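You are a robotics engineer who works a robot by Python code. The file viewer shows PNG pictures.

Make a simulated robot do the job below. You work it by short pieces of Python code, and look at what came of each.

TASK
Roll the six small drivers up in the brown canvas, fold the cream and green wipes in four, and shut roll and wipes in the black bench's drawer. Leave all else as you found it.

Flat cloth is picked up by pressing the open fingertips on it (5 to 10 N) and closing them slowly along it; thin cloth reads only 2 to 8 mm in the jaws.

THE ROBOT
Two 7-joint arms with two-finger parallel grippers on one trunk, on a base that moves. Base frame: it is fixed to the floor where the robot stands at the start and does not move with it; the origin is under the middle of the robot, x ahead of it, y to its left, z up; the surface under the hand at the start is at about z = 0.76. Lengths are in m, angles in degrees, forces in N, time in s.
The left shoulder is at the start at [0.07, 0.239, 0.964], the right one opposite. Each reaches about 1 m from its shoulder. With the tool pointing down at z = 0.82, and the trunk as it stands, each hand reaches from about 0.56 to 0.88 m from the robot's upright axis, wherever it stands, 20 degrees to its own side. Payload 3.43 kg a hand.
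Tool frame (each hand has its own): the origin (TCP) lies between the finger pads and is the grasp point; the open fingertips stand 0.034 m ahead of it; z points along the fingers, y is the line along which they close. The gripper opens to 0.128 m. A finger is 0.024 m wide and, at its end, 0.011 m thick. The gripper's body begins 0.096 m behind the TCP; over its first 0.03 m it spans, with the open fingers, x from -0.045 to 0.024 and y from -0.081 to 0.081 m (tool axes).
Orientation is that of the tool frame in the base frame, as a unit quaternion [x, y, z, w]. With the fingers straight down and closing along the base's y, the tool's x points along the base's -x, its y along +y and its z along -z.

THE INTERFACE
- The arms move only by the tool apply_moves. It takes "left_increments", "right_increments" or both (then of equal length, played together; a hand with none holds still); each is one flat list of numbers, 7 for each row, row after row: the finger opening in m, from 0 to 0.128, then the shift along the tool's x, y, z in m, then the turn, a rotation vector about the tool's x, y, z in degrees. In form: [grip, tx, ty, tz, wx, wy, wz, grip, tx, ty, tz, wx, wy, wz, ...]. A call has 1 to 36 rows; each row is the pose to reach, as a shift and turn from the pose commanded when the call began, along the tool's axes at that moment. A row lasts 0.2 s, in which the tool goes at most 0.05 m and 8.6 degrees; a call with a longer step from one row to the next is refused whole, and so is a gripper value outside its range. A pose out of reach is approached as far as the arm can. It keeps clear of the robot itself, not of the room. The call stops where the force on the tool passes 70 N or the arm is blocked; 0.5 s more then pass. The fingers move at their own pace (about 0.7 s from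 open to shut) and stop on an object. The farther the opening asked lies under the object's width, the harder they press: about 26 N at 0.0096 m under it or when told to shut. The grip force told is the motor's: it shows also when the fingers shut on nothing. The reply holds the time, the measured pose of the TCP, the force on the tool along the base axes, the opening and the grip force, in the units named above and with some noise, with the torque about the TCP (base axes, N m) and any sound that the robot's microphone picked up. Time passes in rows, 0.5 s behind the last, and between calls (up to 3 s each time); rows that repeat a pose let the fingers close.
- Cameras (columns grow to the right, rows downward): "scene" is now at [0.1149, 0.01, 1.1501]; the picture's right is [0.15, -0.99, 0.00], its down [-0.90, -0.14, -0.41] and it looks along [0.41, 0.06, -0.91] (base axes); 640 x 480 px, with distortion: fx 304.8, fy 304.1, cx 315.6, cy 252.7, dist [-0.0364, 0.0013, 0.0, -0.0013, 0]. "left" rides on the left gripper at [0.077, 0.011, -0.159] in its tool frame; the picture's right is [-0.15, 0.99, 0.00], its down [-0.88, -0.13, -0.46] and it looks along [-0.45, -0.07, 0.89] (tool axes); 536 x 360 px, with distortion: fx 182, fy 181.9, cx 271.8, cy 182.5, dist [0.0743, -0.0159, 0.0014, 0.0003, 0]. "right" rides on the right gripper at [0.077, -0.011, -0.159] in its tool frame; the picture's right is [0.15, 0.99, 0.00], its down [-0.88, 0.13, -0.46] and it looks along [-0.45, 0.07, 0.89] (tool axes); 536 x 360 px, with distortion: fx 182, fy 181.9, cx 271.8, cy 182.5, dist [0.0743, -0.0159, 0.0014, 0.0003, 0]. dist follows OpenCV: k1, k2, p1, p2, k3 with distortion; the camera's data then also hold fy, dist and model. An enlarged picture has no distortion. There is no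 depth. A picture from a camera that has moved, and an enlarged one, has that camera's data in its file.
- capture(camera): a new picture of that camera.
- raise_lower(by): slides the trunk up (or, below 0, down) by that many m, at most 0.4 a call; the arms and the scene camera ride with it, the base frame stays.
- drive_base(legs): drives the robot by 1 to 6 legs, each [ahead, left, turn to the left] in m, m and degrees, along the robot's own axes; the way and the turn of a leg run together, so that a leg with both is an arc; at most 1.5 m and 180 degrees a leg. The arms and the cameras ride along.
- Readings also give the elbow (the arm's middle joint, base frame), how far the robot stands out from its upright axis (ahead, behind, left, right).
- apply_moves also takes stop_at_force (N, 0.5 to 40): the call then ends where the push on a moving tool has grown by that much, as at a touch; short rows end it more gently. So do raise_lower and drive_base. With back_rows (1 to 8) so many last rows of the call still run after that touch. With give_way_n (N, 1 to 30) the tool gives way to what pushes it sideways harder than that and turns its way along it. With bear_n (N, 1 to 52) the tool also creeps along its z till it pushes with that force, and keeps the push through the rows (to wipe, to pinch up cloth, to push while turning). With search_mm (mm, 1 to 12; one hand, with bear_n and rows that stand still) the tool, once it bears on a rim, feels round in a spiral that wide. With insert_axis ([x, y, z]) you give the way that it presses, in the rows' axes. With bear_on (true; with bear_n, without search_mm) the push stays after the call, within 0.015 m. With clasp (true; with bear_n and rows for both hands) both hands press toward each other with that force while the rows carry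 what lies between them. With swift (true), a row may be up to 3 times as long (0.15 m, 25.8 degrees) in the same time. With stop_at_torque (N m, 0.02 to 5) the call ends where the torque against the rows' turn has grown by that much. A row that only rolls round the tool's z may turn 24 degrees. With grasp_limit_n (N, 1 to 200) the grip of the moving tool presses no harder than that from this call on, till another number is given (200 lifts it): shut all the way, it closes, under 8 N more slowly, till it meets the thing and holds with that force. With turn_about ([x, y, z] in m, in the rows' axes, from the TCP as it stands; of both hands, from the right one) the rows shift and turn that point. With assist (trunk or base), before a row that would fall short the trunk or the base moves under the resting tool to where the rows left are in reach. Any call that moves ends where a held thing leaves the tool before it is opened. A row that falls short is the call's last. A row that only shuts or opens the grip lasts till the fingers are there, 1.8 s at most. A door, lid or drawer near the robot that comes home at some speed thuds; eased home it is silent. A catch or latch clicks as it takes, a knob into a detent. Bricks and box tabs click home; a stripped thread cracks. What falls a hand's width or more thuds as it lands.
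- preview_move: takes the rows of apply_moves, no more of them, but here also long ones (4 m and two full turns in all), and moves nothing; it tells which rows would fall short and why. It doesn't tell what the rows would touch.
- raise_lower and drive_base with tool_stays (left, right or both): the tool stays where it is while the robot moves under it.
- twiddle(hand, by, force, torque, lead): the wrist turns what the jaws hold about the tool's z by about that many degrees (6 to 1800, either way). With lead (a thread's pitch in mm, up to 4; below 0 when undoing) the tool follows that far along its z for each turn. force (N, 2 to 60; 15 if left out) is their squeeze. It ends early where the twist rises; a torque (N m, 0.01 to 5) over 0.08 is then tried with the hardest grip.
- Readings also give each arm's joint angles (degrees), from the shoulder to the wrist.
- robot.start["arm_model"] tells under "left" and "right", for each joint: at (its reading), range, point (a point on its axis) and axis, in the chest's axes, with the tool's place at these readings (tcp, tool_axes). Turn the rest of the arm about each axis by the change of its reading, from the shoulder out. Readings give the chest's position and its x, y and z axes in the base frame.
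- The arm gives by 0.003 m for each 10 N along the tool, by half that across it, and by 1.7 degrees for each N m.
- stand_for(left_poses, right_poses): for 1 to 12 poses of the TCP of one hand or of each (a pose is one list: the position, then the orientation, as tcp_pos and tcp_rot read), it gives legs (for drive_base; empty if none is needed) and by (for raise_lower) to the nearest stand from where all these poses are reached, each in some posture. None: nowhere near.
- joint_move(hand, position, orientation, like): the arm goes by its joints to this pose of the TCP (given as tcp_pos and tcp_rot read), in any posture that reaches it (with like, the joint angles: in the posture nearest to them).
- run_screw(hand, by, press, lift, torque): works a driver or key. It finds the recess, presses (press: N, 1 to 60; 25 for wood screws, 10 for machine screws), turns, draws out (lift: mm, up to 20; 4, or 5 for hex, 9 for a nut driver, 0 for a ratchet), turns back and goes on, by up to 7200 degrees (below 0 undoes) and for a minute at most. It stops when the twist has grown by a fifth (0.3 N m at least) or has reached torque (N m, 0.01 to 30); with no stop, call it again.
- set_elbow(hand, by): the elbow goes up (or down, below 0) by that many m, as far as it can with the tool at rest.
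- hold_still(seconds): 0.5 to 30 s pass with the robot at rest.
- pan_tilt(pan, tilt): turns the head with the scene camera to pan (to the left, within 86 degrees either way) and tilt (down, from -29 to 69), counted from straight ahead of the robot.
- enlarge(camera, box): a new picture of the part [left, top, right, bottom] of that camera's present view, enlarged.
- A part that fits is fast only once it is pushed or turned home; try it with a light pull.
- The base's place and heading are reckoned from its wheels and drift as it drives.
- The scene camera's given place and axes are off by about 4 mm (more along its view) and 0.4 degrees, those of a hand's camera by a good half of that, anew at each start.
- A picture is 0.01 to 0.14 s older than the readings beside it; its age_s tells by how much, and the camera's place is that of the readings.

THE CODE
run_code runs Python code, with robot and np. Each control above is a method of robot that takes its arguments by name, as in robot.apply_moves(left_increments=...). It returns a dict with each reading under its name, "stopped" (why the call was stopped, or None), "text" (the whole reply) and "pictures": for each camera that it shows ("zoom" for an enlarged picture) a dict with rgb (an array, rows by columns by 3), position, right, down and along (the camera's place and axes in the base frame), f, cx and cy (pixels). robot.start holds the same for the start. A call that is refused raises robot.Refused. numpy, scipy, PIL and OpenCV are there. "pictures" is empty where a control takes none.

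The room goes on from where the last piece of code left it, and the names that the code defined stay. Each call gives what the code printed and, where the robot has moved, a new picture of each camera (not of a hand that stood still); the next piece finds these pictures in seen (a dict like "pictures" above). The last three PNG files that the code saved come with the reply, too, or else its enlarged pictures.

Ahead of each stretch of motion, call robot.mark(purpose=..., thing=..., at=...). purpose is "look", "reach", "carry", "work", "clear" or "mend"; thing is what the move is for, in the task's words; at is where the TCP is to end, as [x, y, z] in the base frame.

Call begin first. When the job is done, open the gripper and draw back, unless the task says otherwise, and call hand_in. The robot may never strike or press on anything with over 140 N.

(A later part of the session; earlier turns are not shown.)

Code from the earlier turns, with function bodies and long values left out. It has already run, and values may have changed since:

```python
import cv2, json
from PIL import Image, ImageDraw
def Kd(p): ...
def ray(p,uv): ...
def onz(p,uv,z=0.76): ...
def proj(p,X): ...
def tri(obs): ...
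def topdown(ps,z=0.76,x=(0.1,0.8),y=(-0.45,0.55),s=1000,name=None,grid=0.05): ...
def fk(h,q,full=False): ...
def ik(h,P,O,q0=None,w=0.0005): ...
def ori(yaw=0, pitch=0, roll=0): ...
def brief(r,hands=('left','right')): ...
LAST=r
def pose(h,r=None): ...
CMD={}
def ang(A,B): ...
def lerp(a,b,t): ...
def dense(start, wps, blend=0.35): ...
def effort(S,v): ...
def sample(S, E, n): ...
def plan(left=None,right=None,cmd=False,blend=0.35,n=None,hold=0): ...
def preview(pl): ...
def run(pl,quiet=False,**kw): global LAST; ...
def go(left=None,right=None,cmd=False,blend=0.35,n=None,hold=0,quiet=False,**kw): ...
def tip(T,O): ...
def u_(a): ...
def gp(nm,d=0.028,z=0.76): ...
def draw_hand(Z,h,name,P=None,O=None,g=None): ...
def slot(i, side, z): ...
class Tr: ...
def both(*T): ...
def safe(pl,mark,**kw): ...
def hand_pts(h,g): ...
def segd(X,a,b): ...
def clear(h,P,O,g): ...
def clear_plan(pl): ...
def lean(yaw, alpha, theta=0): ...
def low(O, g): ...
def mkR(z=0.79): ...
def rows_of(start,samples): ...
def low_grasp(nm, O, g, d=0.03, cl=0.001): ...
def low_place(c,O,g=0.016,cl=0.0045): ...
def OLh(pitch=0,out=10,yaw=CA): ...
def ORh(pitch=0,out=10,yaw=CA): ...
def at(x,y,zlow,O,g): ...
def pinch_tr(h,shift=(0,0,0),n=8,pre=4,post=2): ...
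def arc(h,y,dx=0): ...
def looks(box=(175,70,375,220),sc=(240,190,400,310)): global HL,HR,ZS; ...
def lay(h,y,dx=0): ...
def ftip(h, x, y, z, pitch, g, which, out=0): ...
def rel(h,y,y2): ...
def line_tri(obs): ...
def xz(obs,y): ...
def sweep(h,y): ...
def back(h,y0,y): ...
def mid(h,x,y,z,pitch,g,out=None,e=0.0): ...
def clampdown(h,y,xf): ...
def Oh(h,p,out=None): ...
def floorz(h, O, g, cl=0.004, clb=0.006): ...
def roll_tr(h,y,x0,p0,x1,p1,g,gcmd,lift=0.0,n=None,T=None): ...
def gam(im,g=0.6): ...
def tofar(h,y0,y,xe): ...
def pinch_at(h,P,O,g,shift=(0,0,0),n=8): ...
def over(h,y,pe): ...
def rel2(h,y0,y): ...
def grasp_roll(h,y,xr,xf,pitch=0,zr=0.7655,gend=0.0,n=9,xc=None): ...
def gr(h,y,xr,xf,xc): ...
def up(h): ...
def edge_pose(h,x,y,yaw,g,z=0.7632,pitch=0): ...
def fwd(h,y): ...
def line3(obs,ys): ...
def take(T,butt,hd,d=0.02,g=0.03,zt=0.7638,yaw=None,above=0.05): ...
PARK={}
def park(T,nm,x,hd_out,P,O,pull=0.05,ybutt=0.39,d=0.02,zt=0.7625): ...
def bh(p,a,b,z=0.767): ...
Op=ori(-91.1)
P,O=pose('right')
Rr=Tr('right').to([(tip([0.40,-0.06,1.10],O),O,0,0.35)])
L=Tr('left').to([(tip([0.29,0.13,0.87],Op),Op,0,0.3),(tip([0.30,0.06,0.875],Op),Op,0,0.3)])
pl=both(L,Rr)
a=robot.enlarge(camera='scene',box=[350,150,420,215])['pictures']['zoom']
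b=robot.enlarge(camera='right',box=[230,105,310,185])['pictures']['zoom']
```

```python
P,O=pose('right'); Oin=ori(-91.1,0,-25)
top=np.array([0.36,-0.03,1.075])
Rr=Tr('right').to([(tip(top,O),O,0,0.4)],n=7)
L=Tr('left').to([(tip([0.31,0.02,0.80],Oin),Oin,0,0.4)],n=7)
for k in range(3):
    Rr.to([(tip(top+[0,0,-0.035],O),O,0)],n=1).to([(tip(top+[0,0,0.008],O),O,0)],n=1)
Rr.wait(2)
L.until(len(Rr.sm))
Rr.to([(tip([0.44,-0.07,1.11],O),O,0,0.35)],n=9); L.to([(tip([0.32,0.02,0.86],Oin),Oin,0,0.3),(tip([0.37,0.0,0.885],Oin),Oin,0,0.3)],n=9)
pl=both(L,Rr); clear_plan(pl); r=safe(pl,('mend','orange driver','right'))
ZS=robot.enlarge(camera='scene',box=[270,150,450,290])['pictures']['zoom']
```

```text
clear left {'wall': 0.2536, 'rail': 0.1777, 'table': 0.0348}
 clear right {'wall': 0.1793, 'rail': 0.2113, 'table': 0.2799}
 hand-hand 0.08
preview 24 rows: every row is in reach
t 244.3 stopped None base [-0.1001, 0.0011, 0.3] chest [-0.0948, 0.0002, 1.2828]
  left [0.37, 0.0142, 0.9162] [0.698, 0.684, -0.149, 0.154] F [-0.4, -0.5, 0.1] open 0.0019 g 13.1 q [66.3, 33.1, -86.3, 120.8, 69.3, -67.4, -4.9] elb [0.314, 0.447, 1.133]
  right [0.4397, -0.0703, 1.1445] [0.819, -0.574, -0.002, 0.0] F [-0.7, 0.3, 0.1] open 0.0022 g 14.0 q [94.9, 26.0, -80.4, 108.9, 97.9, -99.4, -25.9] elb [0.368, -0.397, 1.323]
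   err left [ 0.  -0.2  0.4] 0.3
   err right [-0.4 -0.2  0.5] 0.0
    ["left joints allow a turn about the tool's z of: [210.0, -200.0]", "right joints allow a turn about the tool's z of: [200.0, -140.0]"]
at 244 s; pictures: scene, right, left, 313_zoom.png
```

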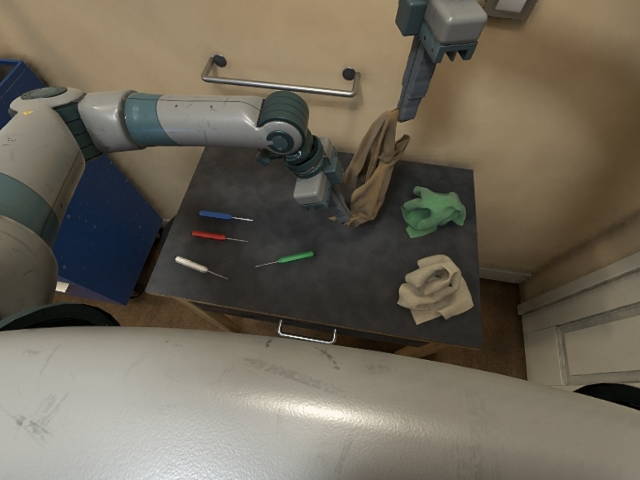

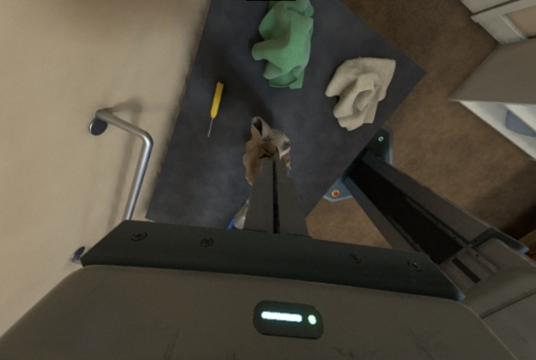

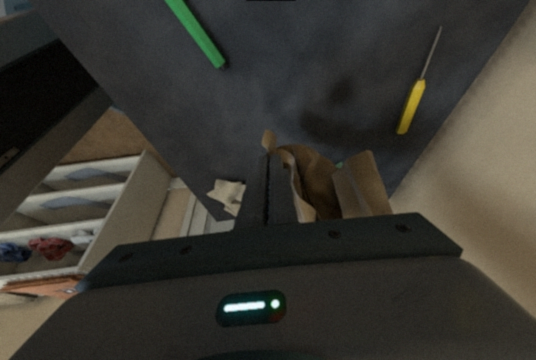

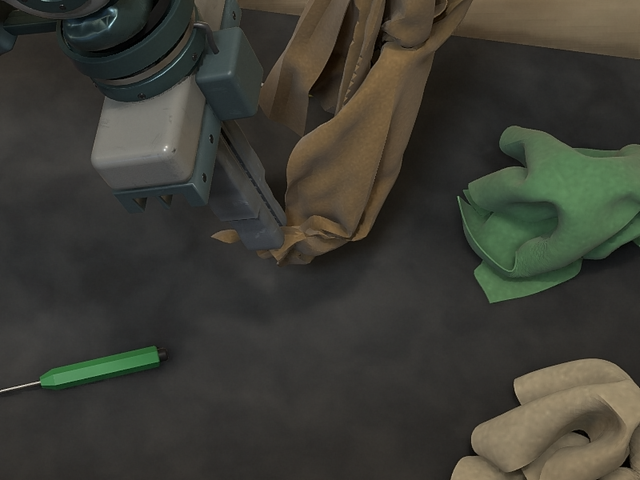

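```python
brief(LAST)
a=robot.enlarge(camera='scene',box=[320,165,400,235])['pictures']['zoom']; Image.fromarray(cv2.resize(gam(a['rgb'],0.55),None,fx=1.5,fy=1.5,interpolation=cv2.INTER_CUBIC)).save('a.png')
b=robot.enlarge(camera='right',box=[230,108,310,188])['pictures']['zoom']; Image.fromarray(cv2.resize(gam(b['rgb'],0.5),None,fx=2,fy=2,interpolation=cv2.INTER_CUBIC)).save('b.png')
c=robot.enlarge(camera='left',box=[250,120,400,230])['pictures']['zoom']; Image.fromarray(cv2.resize(gam(c['rgb'],0.5),None,fx=2,fy=2,interpolation=cv2.INTER_CUBIC)).save('c.png')
```

```text
t 244.3 stopped None base [-0.1001, 0.0011, 0.3] chest [-0.0948, 0.0002, 1.2828]
  left [0.37, 0.0142, 0.9162] [0.698, 0.684, -0.149, 0.154] F [-0.4, -0.5, 0.1] open 0.0019 g 13.1 q [66.3, 33.1, -86.3, 120.8, 69.3, -67.4, -4.9] elb [0.314, 0.447, 1.133]
  right [0.4397, -0.0703, 1.1445] [0.819, -0.574, -0.002, 0.0] F [-0.7, 0.3, 0.1] open 0.0022 g 14.0 q [94.9, 26.0, -80.4, 108.9, 97.9, -99.4, -25.9] elb [0.368, -0.397, 1.323]
at 246 s; pictures: a.png, b.png, c.png
```

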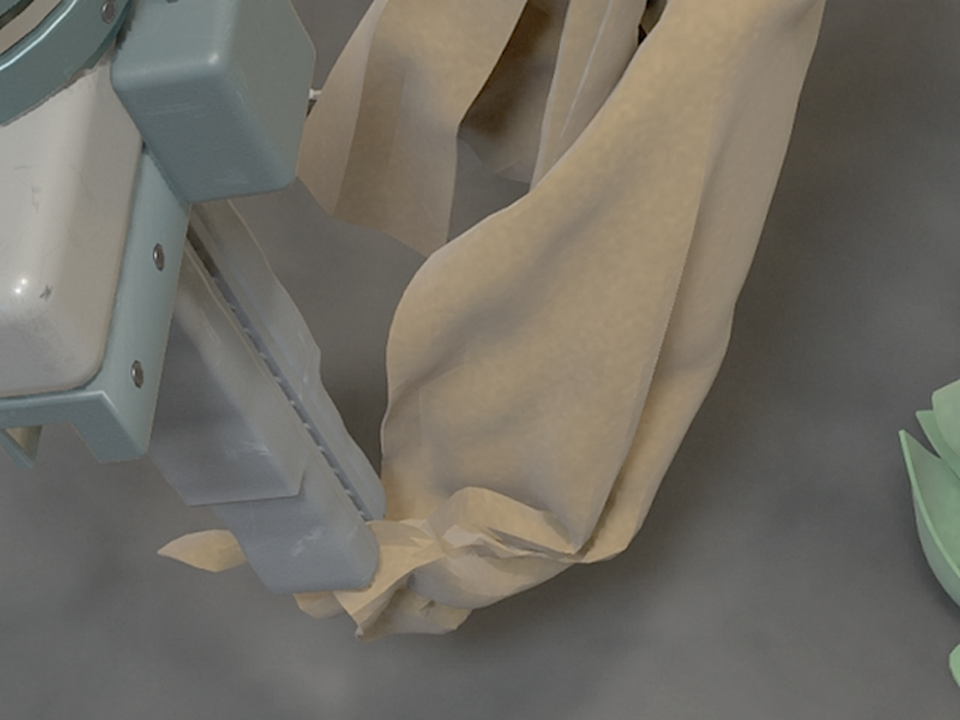

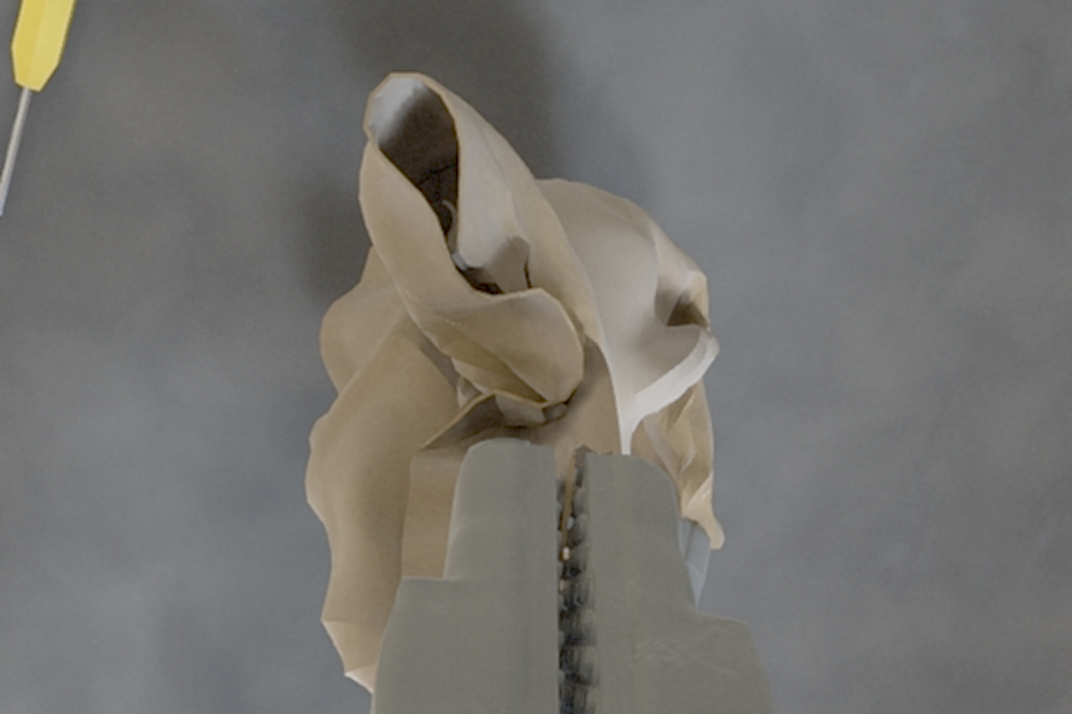

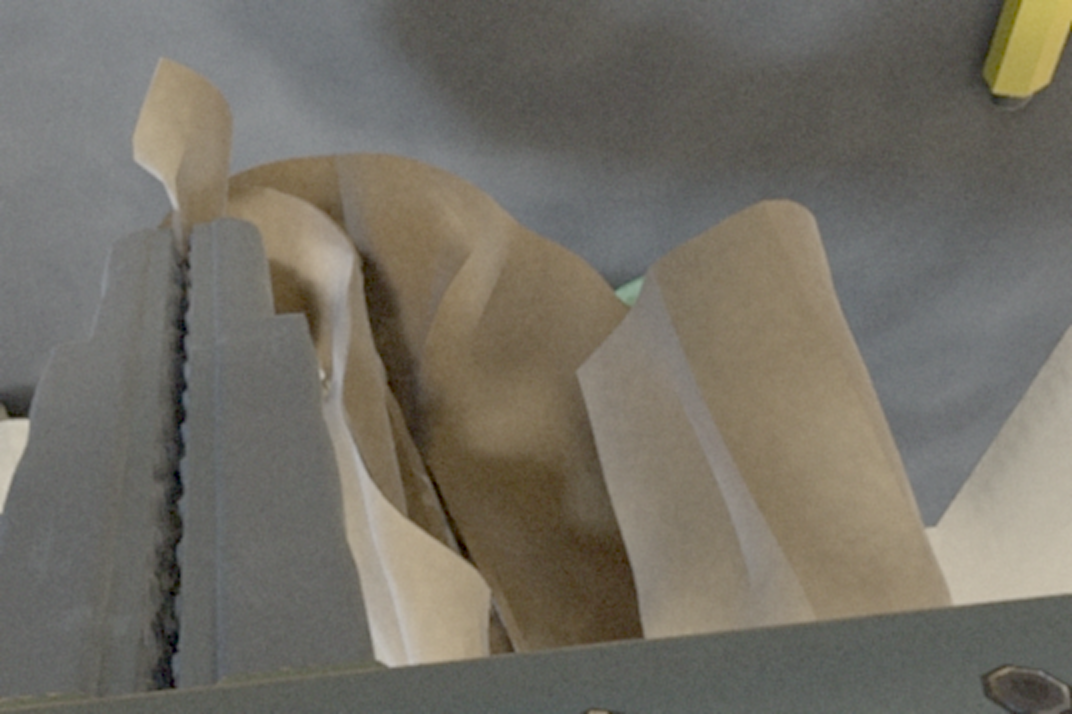

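```python
Oout=ORh(0,25,15)
top=np.array([0.37,0.075,1.04])
L=Tr('left').to([(tip([0.36,0.13,0.97],ori(-91.1,0,-10)),ori(-91.1,0,-10),0,0.5),(tip(top,Op),Op,0,0.5)],n=12)
Rr=Tr('right').to([(tip([0.44,-0.09,0.98],ORh(0,12,18)),ORh(0,12,18),0,0.5),(tip([0.44,-0.04,0.865],Oout),Oout,0,0.5)],n=12)
L.wait(2)
for k in range(3):
    L.to([(tip(top+[0,0,-0.015],Op),Op,0)],n=1).to([(tip(top+[0,0,0.022],Op),Op,0)],n=1)
L.to([(tip(top+[0,0,0.01],Op),Op,0)],n=1).wait(2)
pl=both(L,Rr); clear_plan(pl); r=safe(pl,('mend','orange driver','left'))
ZS=robot.enlarge(camera='scene',box=[280,160,410,258])['pictures']['zoom']; Image.fromarray(gam(ZS['rgb'],0.6)).save('a.png')
HR=robot.enlarge(camera='right',box=[205,120,365,240])['pictures']['zoom']; Image.fromarray(gam(HR['rgb'],0.55)).save('b.png')
```

```text
clear left {'wall': 0.2536, 'rail': 0.1785, 'table': 0.1268}
 clear right {'wall': 0.1606, 'rail': 0.1169, 'table': 0.0999}
 hand-hand 0.103
preview 23 rows: every row is in reach
t 251.2 stopped None base [-0.1001, 0.0011, 0.3] chest [-0.0948, -0.0003, 1.2831]
  left [0.3694, 0.0753, 1.0835] [0.714, 0.7, 0.0, 0.001] F [0.1, -0.3, 0.3] open 0.0019 g 13.2 q [90.3, 28.0, -83.7, 123.3, 93.4, -95.1, 4.3] elb [0.362, 0.413, 1.289]
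  right [0.444, -0.0539, 0.8955] [0.775, -0.593, -0.173, -0.131] F [0.0, -0.3, -0.6] open 0.0022 g 13.0 q [65.6, 34.0, -82.4, 103.1, 84.7, -68.6, -40.2] elb [0.312, -0.451, 1.133]
   err left [-0.6  0.3 -0.5] 0.1
   err right [ 0.3 -0.  -0.3] 0.2
    ["left joints allow a turn about the tool's z of: [170.0, -170.0]", "right joints allow a turn about the tool's z of: [210.0, -130.0]"]
at 252 s; pictures: scene, right, left, a.png, b.png
```

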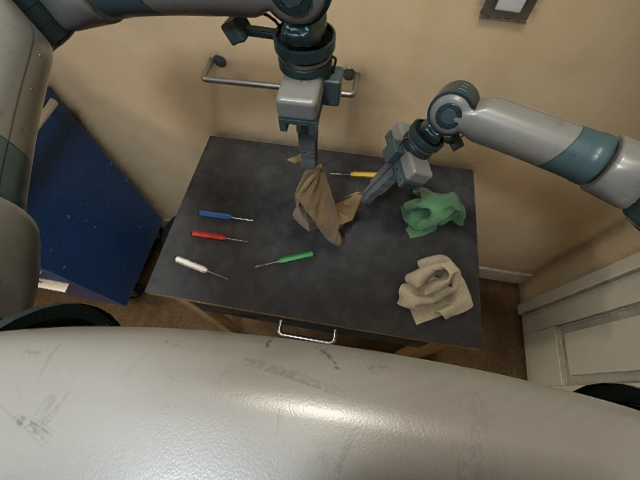

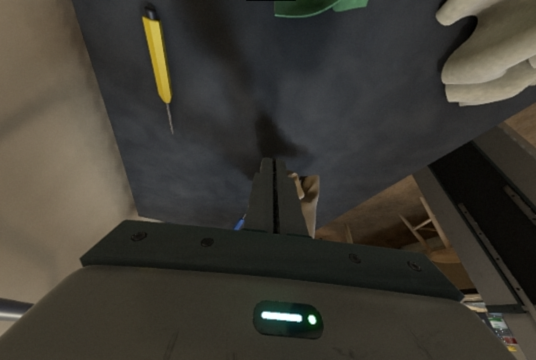

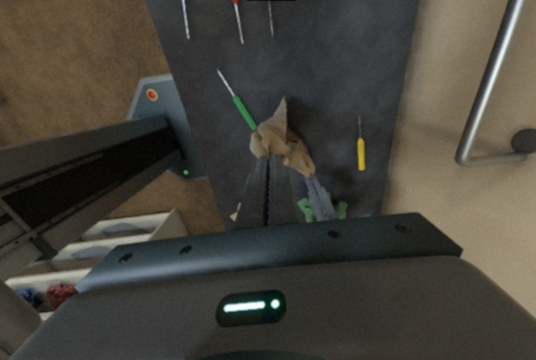

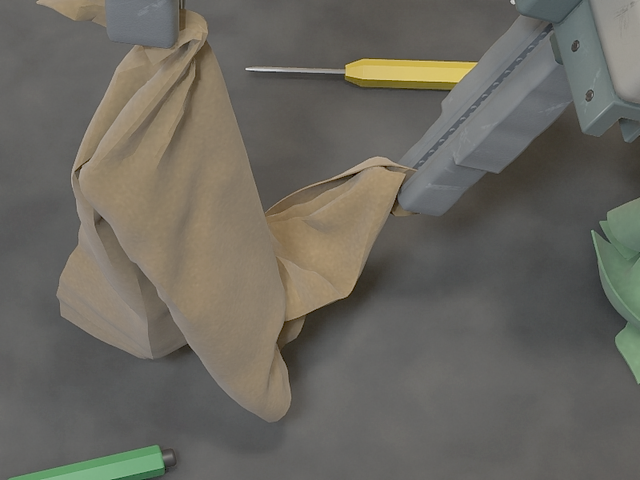

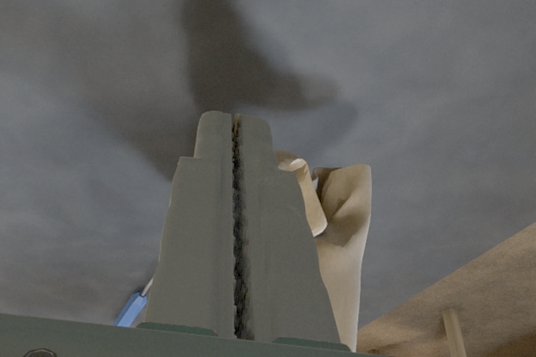

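```python
brief(LAST)
a=robot.enlarge(camera='scene',box=[285,165,365,255])['pictures']['zoom']; Image.fromarray(cv2.resize(gam(a['rgb'],0.55),None,fx=2,fy=2,interpolation=cv2.INTER_CUBIC)).save('a.png')
b=robot.enlarge(camera='right',box=[275,160,335,230])['pictures']['zoom']; Image.fromarray(cv2.resize(gam(b['rgb'],0.5),None,fx=2,fy=2,interpolation=cv2.INTER_CUBIC)).save('b.png')
c=robot.enlarge(camera='left',box=[235,85,335,190])['pictures']['zoom']; Image.fromarray(cv2.resize(gam(c['rgb'],0.55),None,fx=2,fy=2,interpolation=cv2.INTER_CUBIC)).save('c.png')
print('tube end',tri([(ZS,(275,421)),(HR,(368,167))]))
```

```text
t 251.2 stopped None base [-0.1001, 0.0011, 0.3] chest [-0.0948, -0.0003, 1.2831]
  left [0.3694, 0.0753, 1.0835] [0.714, 0.7, 0.0, 0.001] F [0.1, -0.3, 0.3] open 0.0019 g 13.2 q [90.3, 28.0, -83.7, 123.3, 93.4, -95.1, 4.3] elb [0.362, 0.413, 1.289]
  right [0.444, -0.0539, 0.8955] [0.775, -0.593, -0.173, -0.131] F [0.0, -0.3, -0.6] open 0.0022 g 13.0 q [65.6, 34.0, -82.4, 103.1, 84.7, -68.6, -40.2] elb [0.312, -0.451, 1.133]
tube end (array([0.3388, 0.0101, 0.8031]), array([0.0001, 0.0001]))
at 253 s; pictures: a.png, b.png, c.png
```

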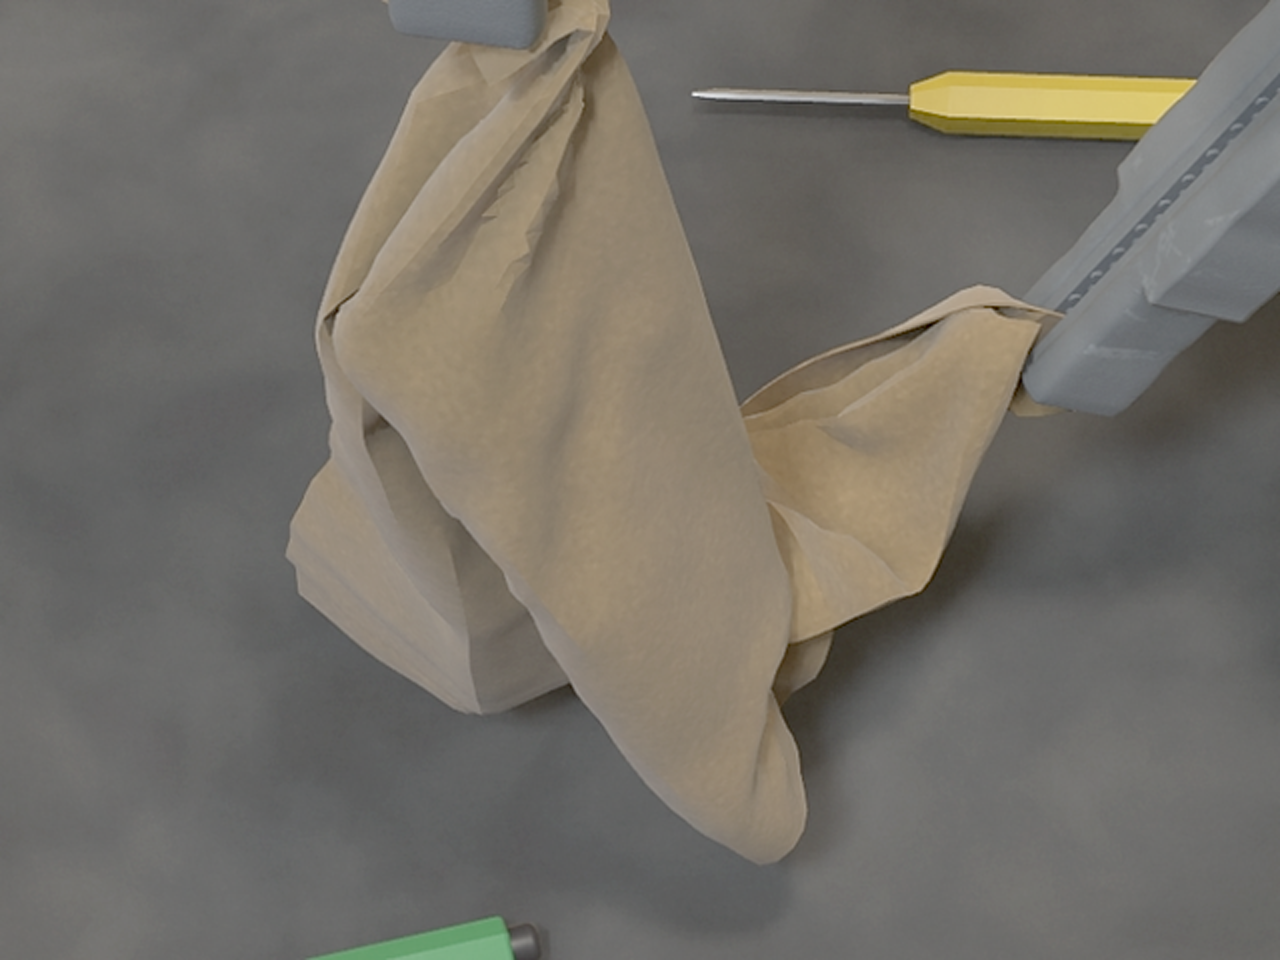

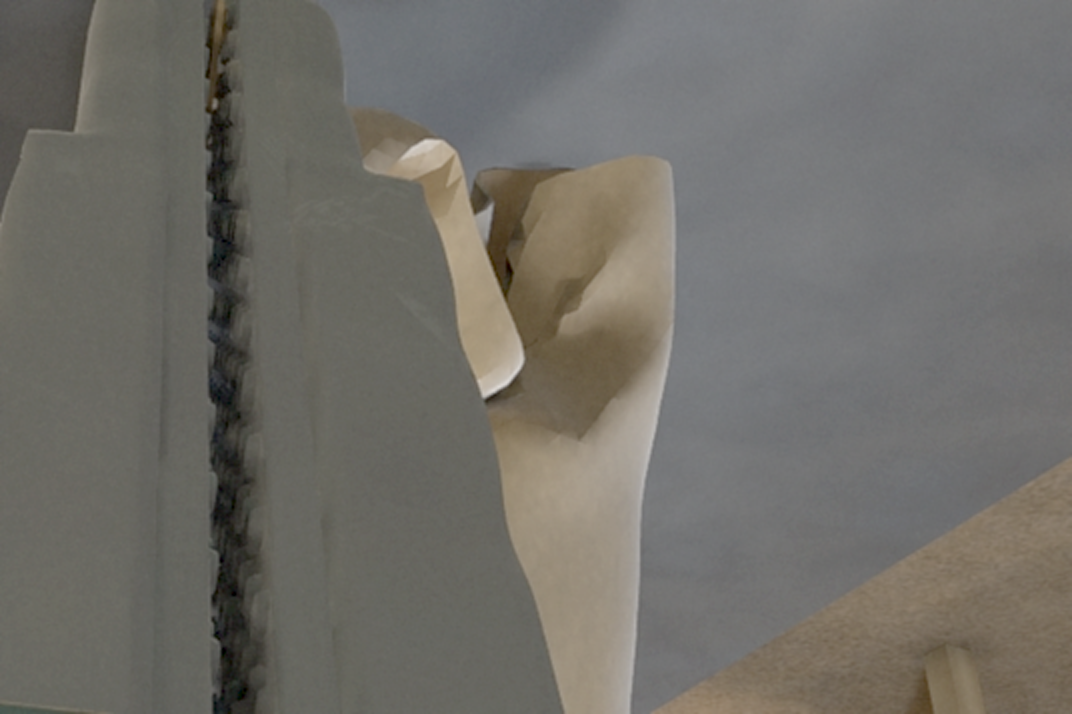

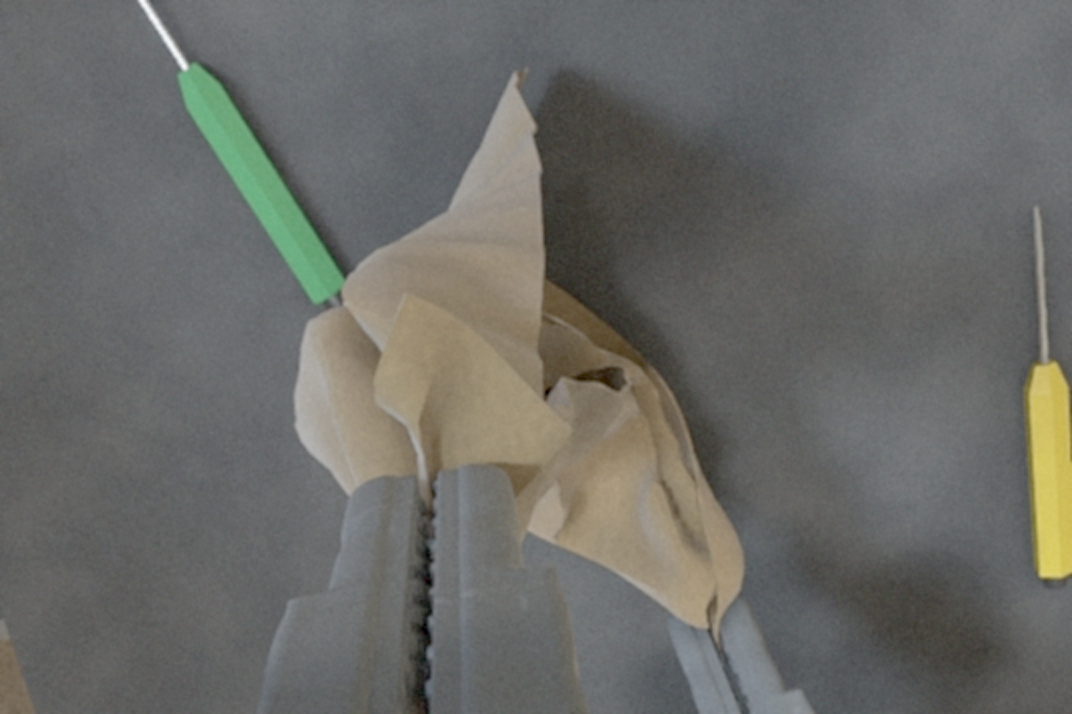

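```python
OLp=OLh(0,12,0); ORp=ORh(0,15,0)
L=Tr('left').to([(tip([0.42,0.12,0.96],Op),Op,0,0.5),(tip([0.45,0.215,0.815],OLp),OLp,0,0.5)],n=11)
Rr=Tr('right').to([(tip([0.45,-0.105,0.815],ORp),ORp,0,0.5)],n=11)
pl=both(L,Rr); clear_plan(pl); r=safe(pl,('mend','brown canvas','left'),grasp_limit_n=200)
P,O=pose('left')
r=run(both(Tr('left').to([(P+[0,0.085,0],O,0)],n=18)),stop_at_force=14); print(r['right_force'],r['right_opening'],np.linalg.norm(pose('left')[0]+0.034*pose('left')[1][:,2]-pose('right')[0]-0.034*pose('right')[1][:,2]))
ZS=robot.enlarge(camera='scene',box=[245,165,405,285])['pictures']['zoom']; Image.fromarray(gam(ZS['rgb'],0.65)).save('a.png')
```

```text
clear left {'wall': 0.174, 'rail': 0.098, 'table': 0.0525}
 clear right {'wall': 0.1606, 'rail': 0.1175, 'table': 0.0519}
 hand-hand 0.143
preview 11 rows: every row is in reach
t 256.1 stopped None base [-0.1001, 0.0011, 0.3] chest [-0.095, 0.0006, 1.2833]
  left [0.4495, 0.2227, 0.8479] [0.703, 0.703, -0.075, 0.073] F [-0.5, -0.6, 0.4] open 0.0019 g 25.6 q [66.7, 48.2, -89.6, 105.9, 76.6, -67.8, -32.3] elb [0.253, 0.538, 1.162]
  right [0.45, -0.1127, 0.8482] [-0.701, 0.701, 0.092, 0.093] F [-0.9, 1.3, -0.4] open 0.0019 g 26.4 q [63.5, 37.4, -85.6, 105.3, 72.2, -70.1, -22.9] elb [0.294, -0.473, 1.126]
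   err left [-0.5  0.6 -0.4] 0.2
   err right [0.  1.1 0.4] 0.1
    ["left joints allow a turn about the tool's z of: [140.0, -210.0]", "right joints allow a turn about the tool's z of: [220.0, -150.0]"]
t 260.2 stopped None base [-0.1001, 0.0011, 0.3] chest [-0.0952, 0.0008, 1.2829]
  left [0.4493, 0.3034, 0.8481] [0.703, 0.702, -0.081, 0.079] F [0.3, -11.8, 0.0] open 0.0019 g 26.3 q [66.6, 56.4, -89.4, 103.4, 81.8, -65.1, -44.2] elb [0.211, 0.579, 1.179]
   err left [-0.2 -4.3  0.2] 1.0
    ["left joints allow a turn about the tool's z of: [120.0, -220.0]"]
[-0.9, 12.6, -0.7] 0.0019 0.3939727756870593
at 260 s; pictures: scene, right, left, a.png
```

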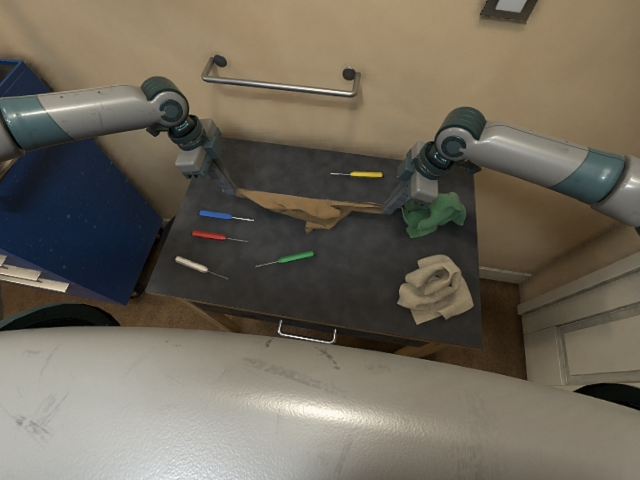

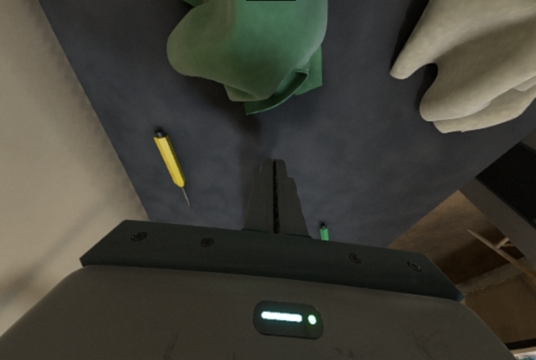

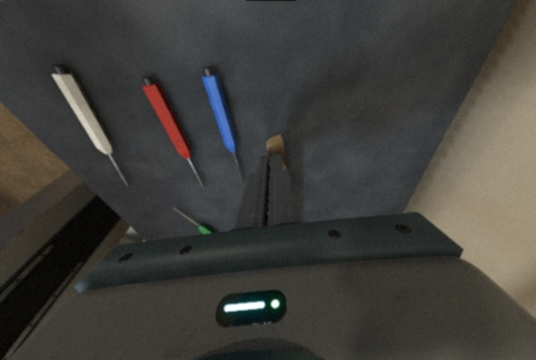

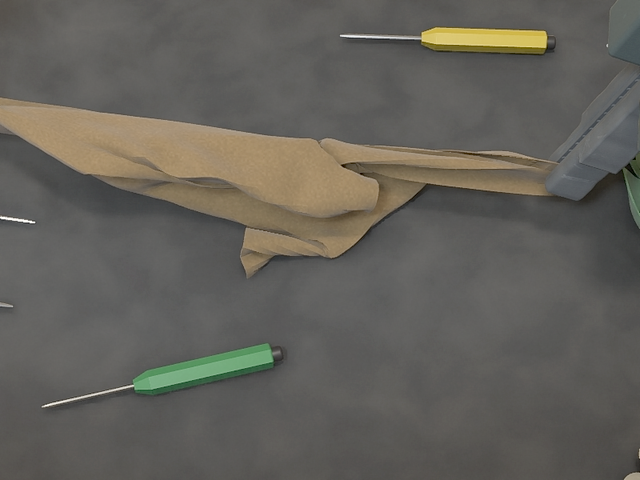

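```python
a=robot.enlarge(camera='scene',box=[300,185,370,238])['pictures']['zoom']; Image.fromarray(cv2.resize(gam(a['rgb'],0.6),None,fx=1.6,fy=1.6,interpolation=cv2.INTER_CUBIC)).save('a.png')
a2=robot.enlarge(camera='scene',box=[235,175,315,235])['pictures']['zoom']; Image.fromarray(cv2.resize(gam(a2['rgb'],0.6),None,fx=1.6,fy=1.6,interpolation=cv2.INTER_CUBIC)).save('b.png')
```

```text
at 264 s; pictures: a.png, b.png
```

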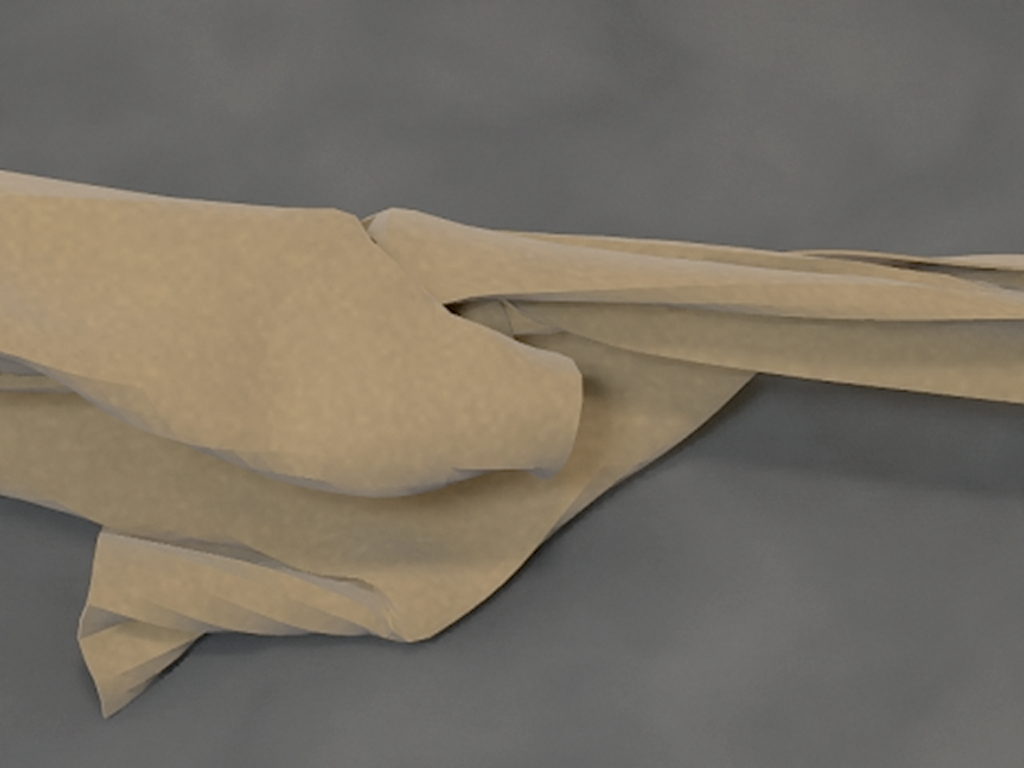

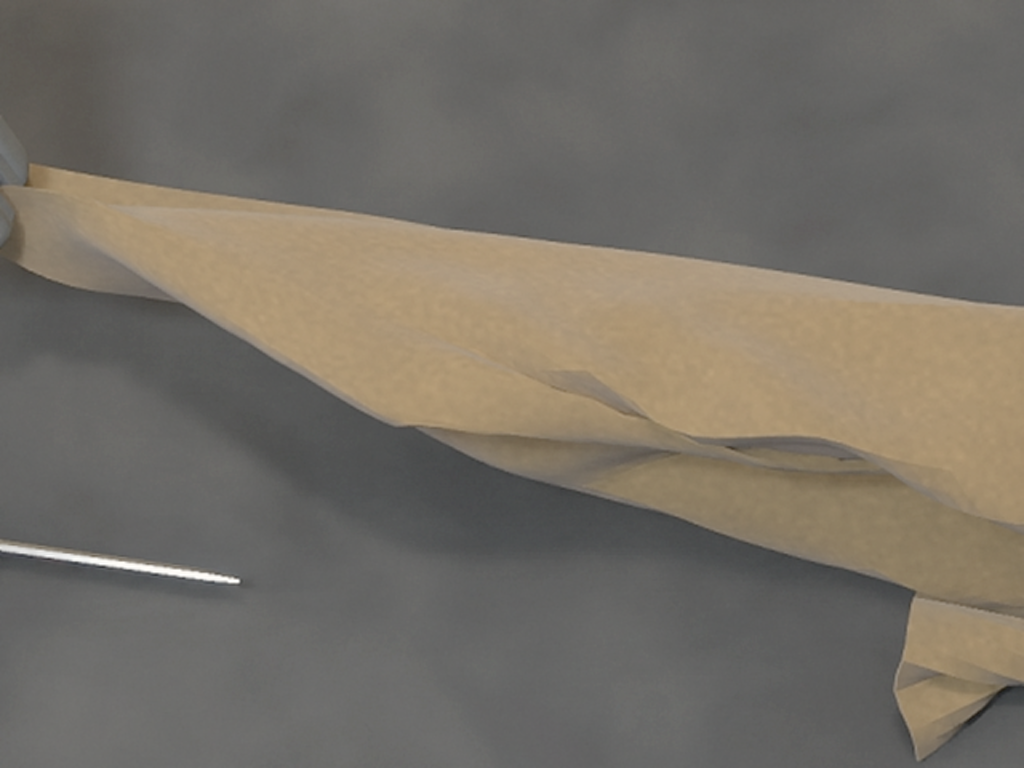

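```python
def tipof(h): P,O=pose(h); return P+0.034*O[:,2]
P,O=CMD['left']
r=run(both(Tr('left',cmd=True).to([(P+[0,0.05,0],O,0)],n=14)),stop_at_force=14); print(r['right_force'],r['right_opening'],np.linalg.norm(tipof('left')-tipof('right')))
ZS=robot.enlarge(camera='scene',box=[225,165,405,285])['pictures']['zoom']; Image.fromarray(gam(ZS['rgb'],0.65)).save('a.png')
a=robot.enlarge(camera='scene',box=[290,185,360,238])['pictures']['zoom']; Image.fromarray(cv2.resize(gam(a['rgb'],0.6),None,fx=1.6,fy=1.6,interpolation=cv2.INTER_CUBIC)).save('b.png')
```

```text
t 269.9 stopped None base [-0.1001, 0.0011, 0.3] chest [-0.0953, 0.001, 1.2829]
  left [0.4498, 0.3501, 0.8484] [0.704, 0.701, -0.083, 0.082] F [0.0, -16.4, -0.4] open 0.0019 g 26.1 q [65.8, 60.3, -88.3, 100.6, 85.0, -64.6, -51.8] elb [0.188, 0.596, 1.186]
   err left [ 0.3 -7.6  0.5] 1.4
    ["left joints allow a turn about the tool's z of: [120.0, -220.0]"]
[-1.0, 17.1, -0.9] 0.0019 0.4381592504627123
at 270 s; pictures: scene, left, a.png, b.png
```

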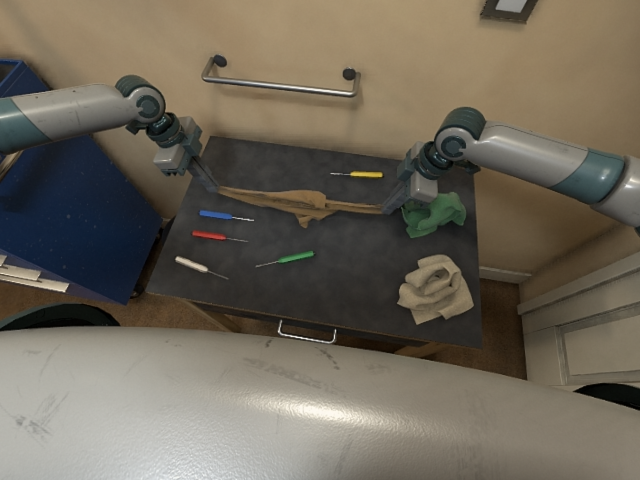

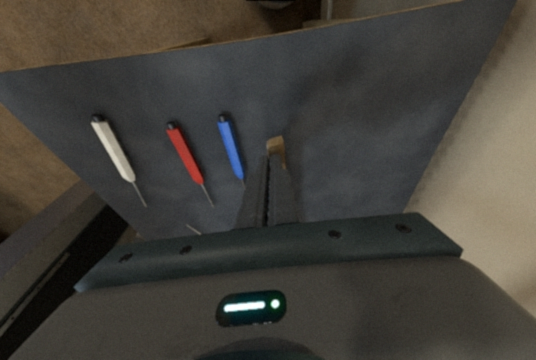

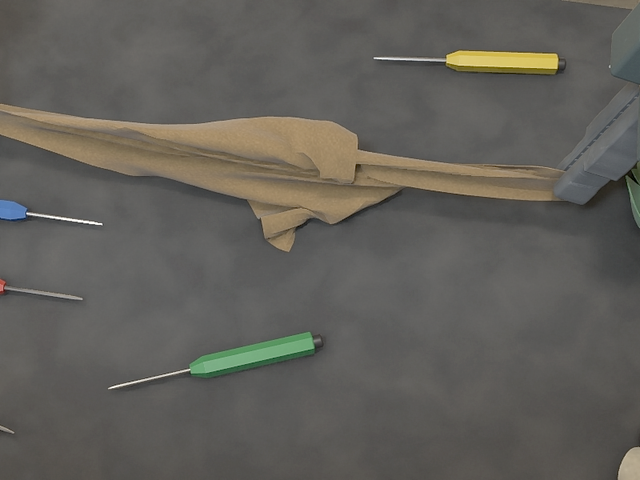

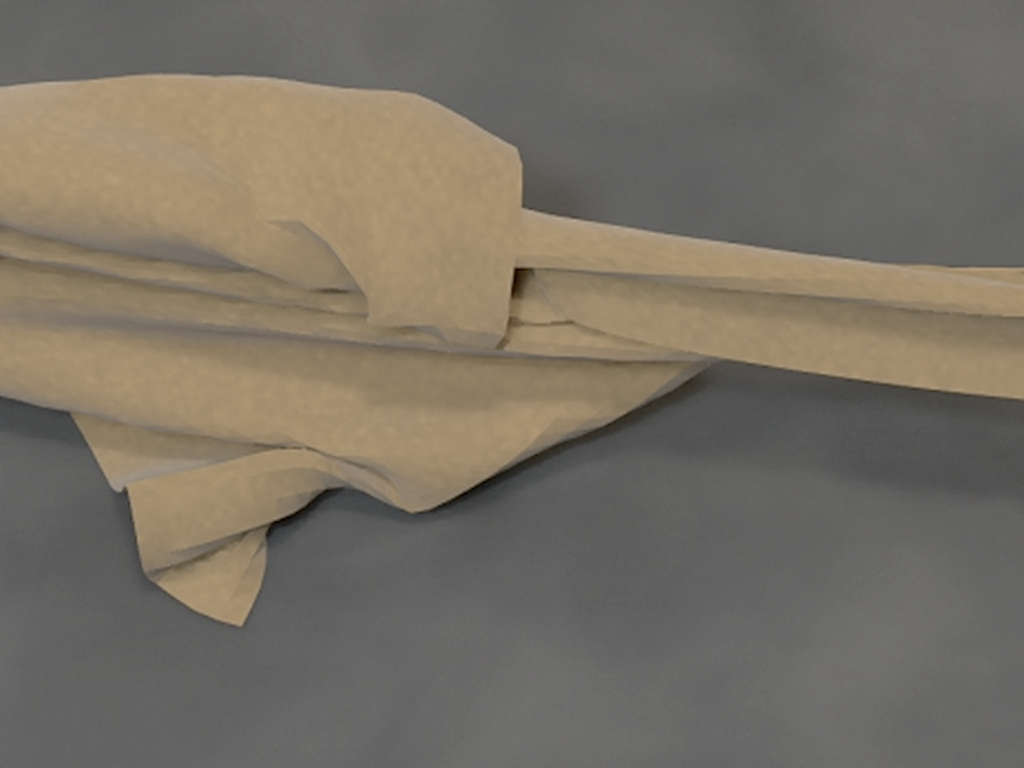

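```python
L=Tr('left',cmd=True).to([(tip([0.45,0.29,0.825],OLp),OLp,0,0.4),(tip([0.44,0.255,0.895],OLp),OLp,0,0.4)],n=9)
Rr=Tr('right',cmd=True).wait(3).to([(tip([0.44,-0.105,0.895],ORp),ORp,0,0.4)],n=6)
pl=both(L,Rr); clear_plan(pl); robot.mark(purpose='mend',thing='brown canvas',at=list(map(float,pl['left'][1][-1][0]))); r=run(pl,grasp_limit_n=14)
ZS=robot.enlarge(camera='scene',box=[235,150,405,278])['pictures']['zoom']; Image.fromarray(gam(ZS['rgb'],0.65)).save('a.png')
```

```text
clear left {'wall': 0.174, 'rail': 0.098, 'table': 0.0537}
 clear right {'wall': 0.174, 'rail': 0.1497, 'table': 0.0519}
 hand-hand 0.337
t 272.3 stopped None base [-0.1001, 0.0011, 0.3] chest [-0.0951, 0.0005, 1.283]
  left [0.4402, 0.2619, 0.9282] [0.703, 0.704, -0.073, 0.074] F [-0.5, 0.4, -0.5] open 0.0019 g 13.2 q [72.9, 55.3, -86.6, 112.2, 83.2, -73.7, -33.9] elb [0.228, 0.574, 1.205]
  right [0.4396, -0.1129, 0.9277] [0.701, -0.701, -0.091, -0.095] F [-1.0, 0.4, -0.7] open 0.0019 g 13.3 q [69.7, 39.5, -83.1, 112.6, 77.5, -75.8, -18.3] elb [0.302, -0.486, 1.165]
   err left [ 0.2 -0.2 -0.1] 0.1
   err right [-0.4  0.9 -0.1] 0.3
    ["left joints allow a turn about the tool's z of: [130.0, -200.0]", "right joints allow a turn about the tool's z of: [190.0, -150.0]"]
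at 272 s; pictures: scene, right, left, a.png
```

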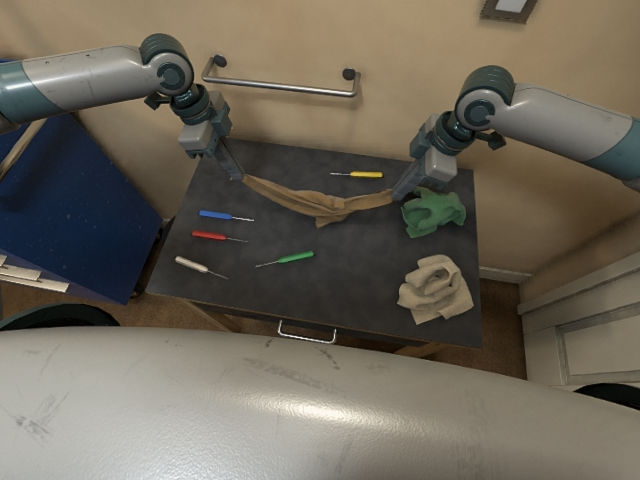

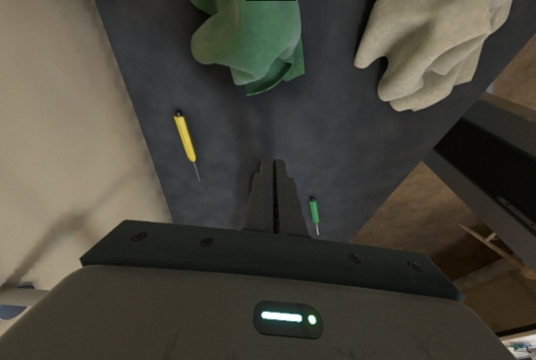

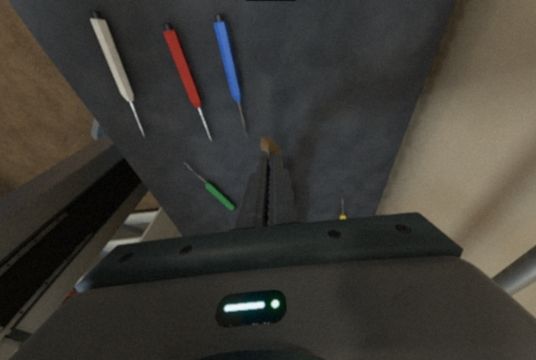

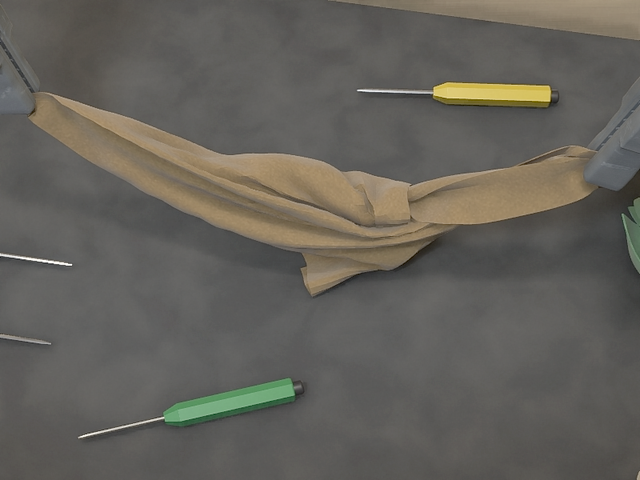

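```python
gb=bh(ZS,(303,387),(165,420)); print('green',gb)
L=Tr('left').to([(tip([0.47,0.235,0.782],Op),Op,0,0.5)],n=6)
P,O,_=L.cur; L.to([(P,O,0.034)],n=2).to([(P+[0,0.01,0.04],O,0.034,0.8)],n=2)
Og=ori(gb[1]-180); Pg=tip(np.r_[gb[0],0.762]+u_(gb[1])*0.035,Og)
L.to([(Pg+[0.01,0,0.06],Og,0.034),(Pg,Og,0.034,0.45)]).to([(Pg,Og,0)],n=1).wait(1)
Rr=Tr('right').to([(tip([0.47,-0.10,0.80],ORp),ORp,0,0.5)],n=6)
pl=both(L,Rr); clear_plan(pl); r=safe(pl,('mend','green driver','left'))
ZS=robot.enlarge(camera='scene',box=[245,160,405,280])['pictures']['zoom']; Image.fromarray(gam(ZS['rgb'],0.65)).save('a.png')
```

```text
green (array([0.3278, 0.0591]), 113.6)
 clear left {'wall': 0.1536, 'rail': 0.0778, 'table': 0.002}
 clear right {'wall': 0.154, 'rail': 0.1393, 'table': 0.0369}
 hand-hand 0.162
preview 21 rows: every row is in reach
t 278.0 stopped None base [-0.1001, 0.0011, 0.3] chest [-0.0951, -0.0004, 1.2825]
  left [0.3139, 0.0906, 0.797] [0.548, 0.836, -0.002, 0.0] F [0.7, 0.4, 0.6] open 0.0146 g 12.4 q [58.8, 30.0, -96.0, 119.9, 55.6, -85.4, 26.0] elb [0.298, 0.426, 1.079]
  right [0.4696, -0.109, 0.8331] [0.701, -0.701, -0.093, -0.093] F [-1.4, 0.7, -0.5] open 0.0019 g 13.5 q [63.7, 35.4, -86.5, 100.0, 73.2, -68.5, -26.0] elb [0.302, -0.4599, 1.122]
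   err left [ 0.1 -0.6  1. ] 0.2
   err right [-0.4 -0.2  0.3] 0.1
    ["left joints allow a turn about the tool's z of: [230.0, -170.0]", "right joints allow a turn about the tool's z of: [230.0, -150.0]"]
at 278 s; pictures: scene, right, left, a.png
```

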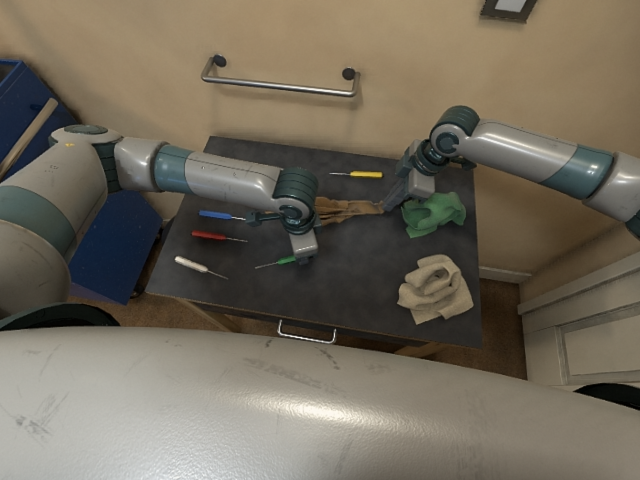

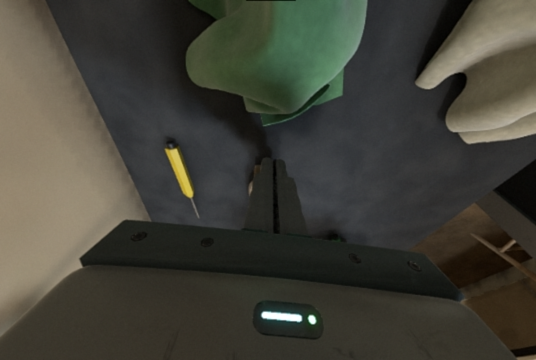

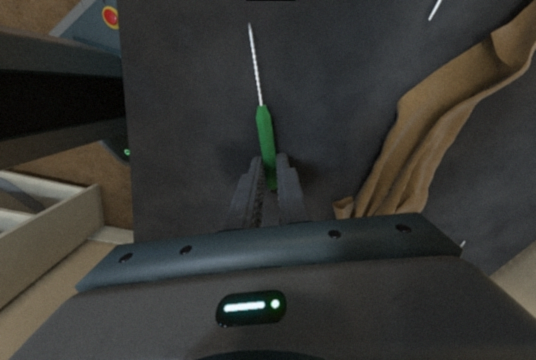

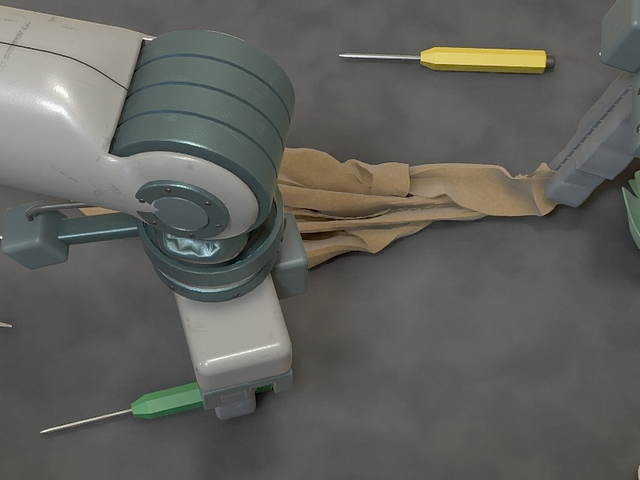

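```python
P,O=pose('left'); Pp=tip([0.525,0.305,0.7625],Op); PARK['green']=((0.525,0.27),88.9)
L=Tr('left').to([(P+[0,0.01,0.06],O,0,0.8),(Pp+[-0.02,-0.01,0.06],Op,0),(Pp,Op,0,0.45)]).to([(Pp,Op,0.028)],n=2).to([(Pp+[-0.003,0,0.05],Op,0.03,0.8),(tip([0.40,0.14,0.835],Op),Op,0.036)])
pl=both(L,Tr('right').wait(1)); clear_plan(pl); r=safe(both(L),('mend','green driver','left'))
HL=robot.enlarge(camera='left',box=[200,110,380,240])['pictures']['zoom']; Image.fromarray(gam(HL['rgb'],0.65)).save('b.png')
ZS=robot.enlarge(camera='scene',box=[280,180,380,255])['pictures']['zoom']; Image.fromarray(gam(ZS['rgb'],0.65)).save('a.png')
```

```text
clear left {'wall': 0.0986, 'rail': 0.0327, 'table': 0.0025}
 clear right {'wall': 0.1544, 'rail': 0.1398, 'table': 0.0371}
 hand-hand 0.168
preview 21 rows: every row is in reach
t 286.3 stopped None base [-0.1001, 0.0011, 0.3] chest [-0.0949, -0.0002, 1.2828]
  left [0.3997, 0.1404, 0.8691] [0.713, 0.701, 0.001, -0.002] F [0.1, 0.7, -0.3] open 0.0351 g 0.1 q [70.9, 35.7, -94.4, 115.2, 69.0, -83.0, -9.7] elb [0.315, 0.464, 1.161]
   err left [-0.3  0.4  0.1] 0.3
    ["left joints allow a turn about the tool's z of: [170.0, -200.0]"]
at 286 s; pictures: scene, left, b.png, a.png
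```

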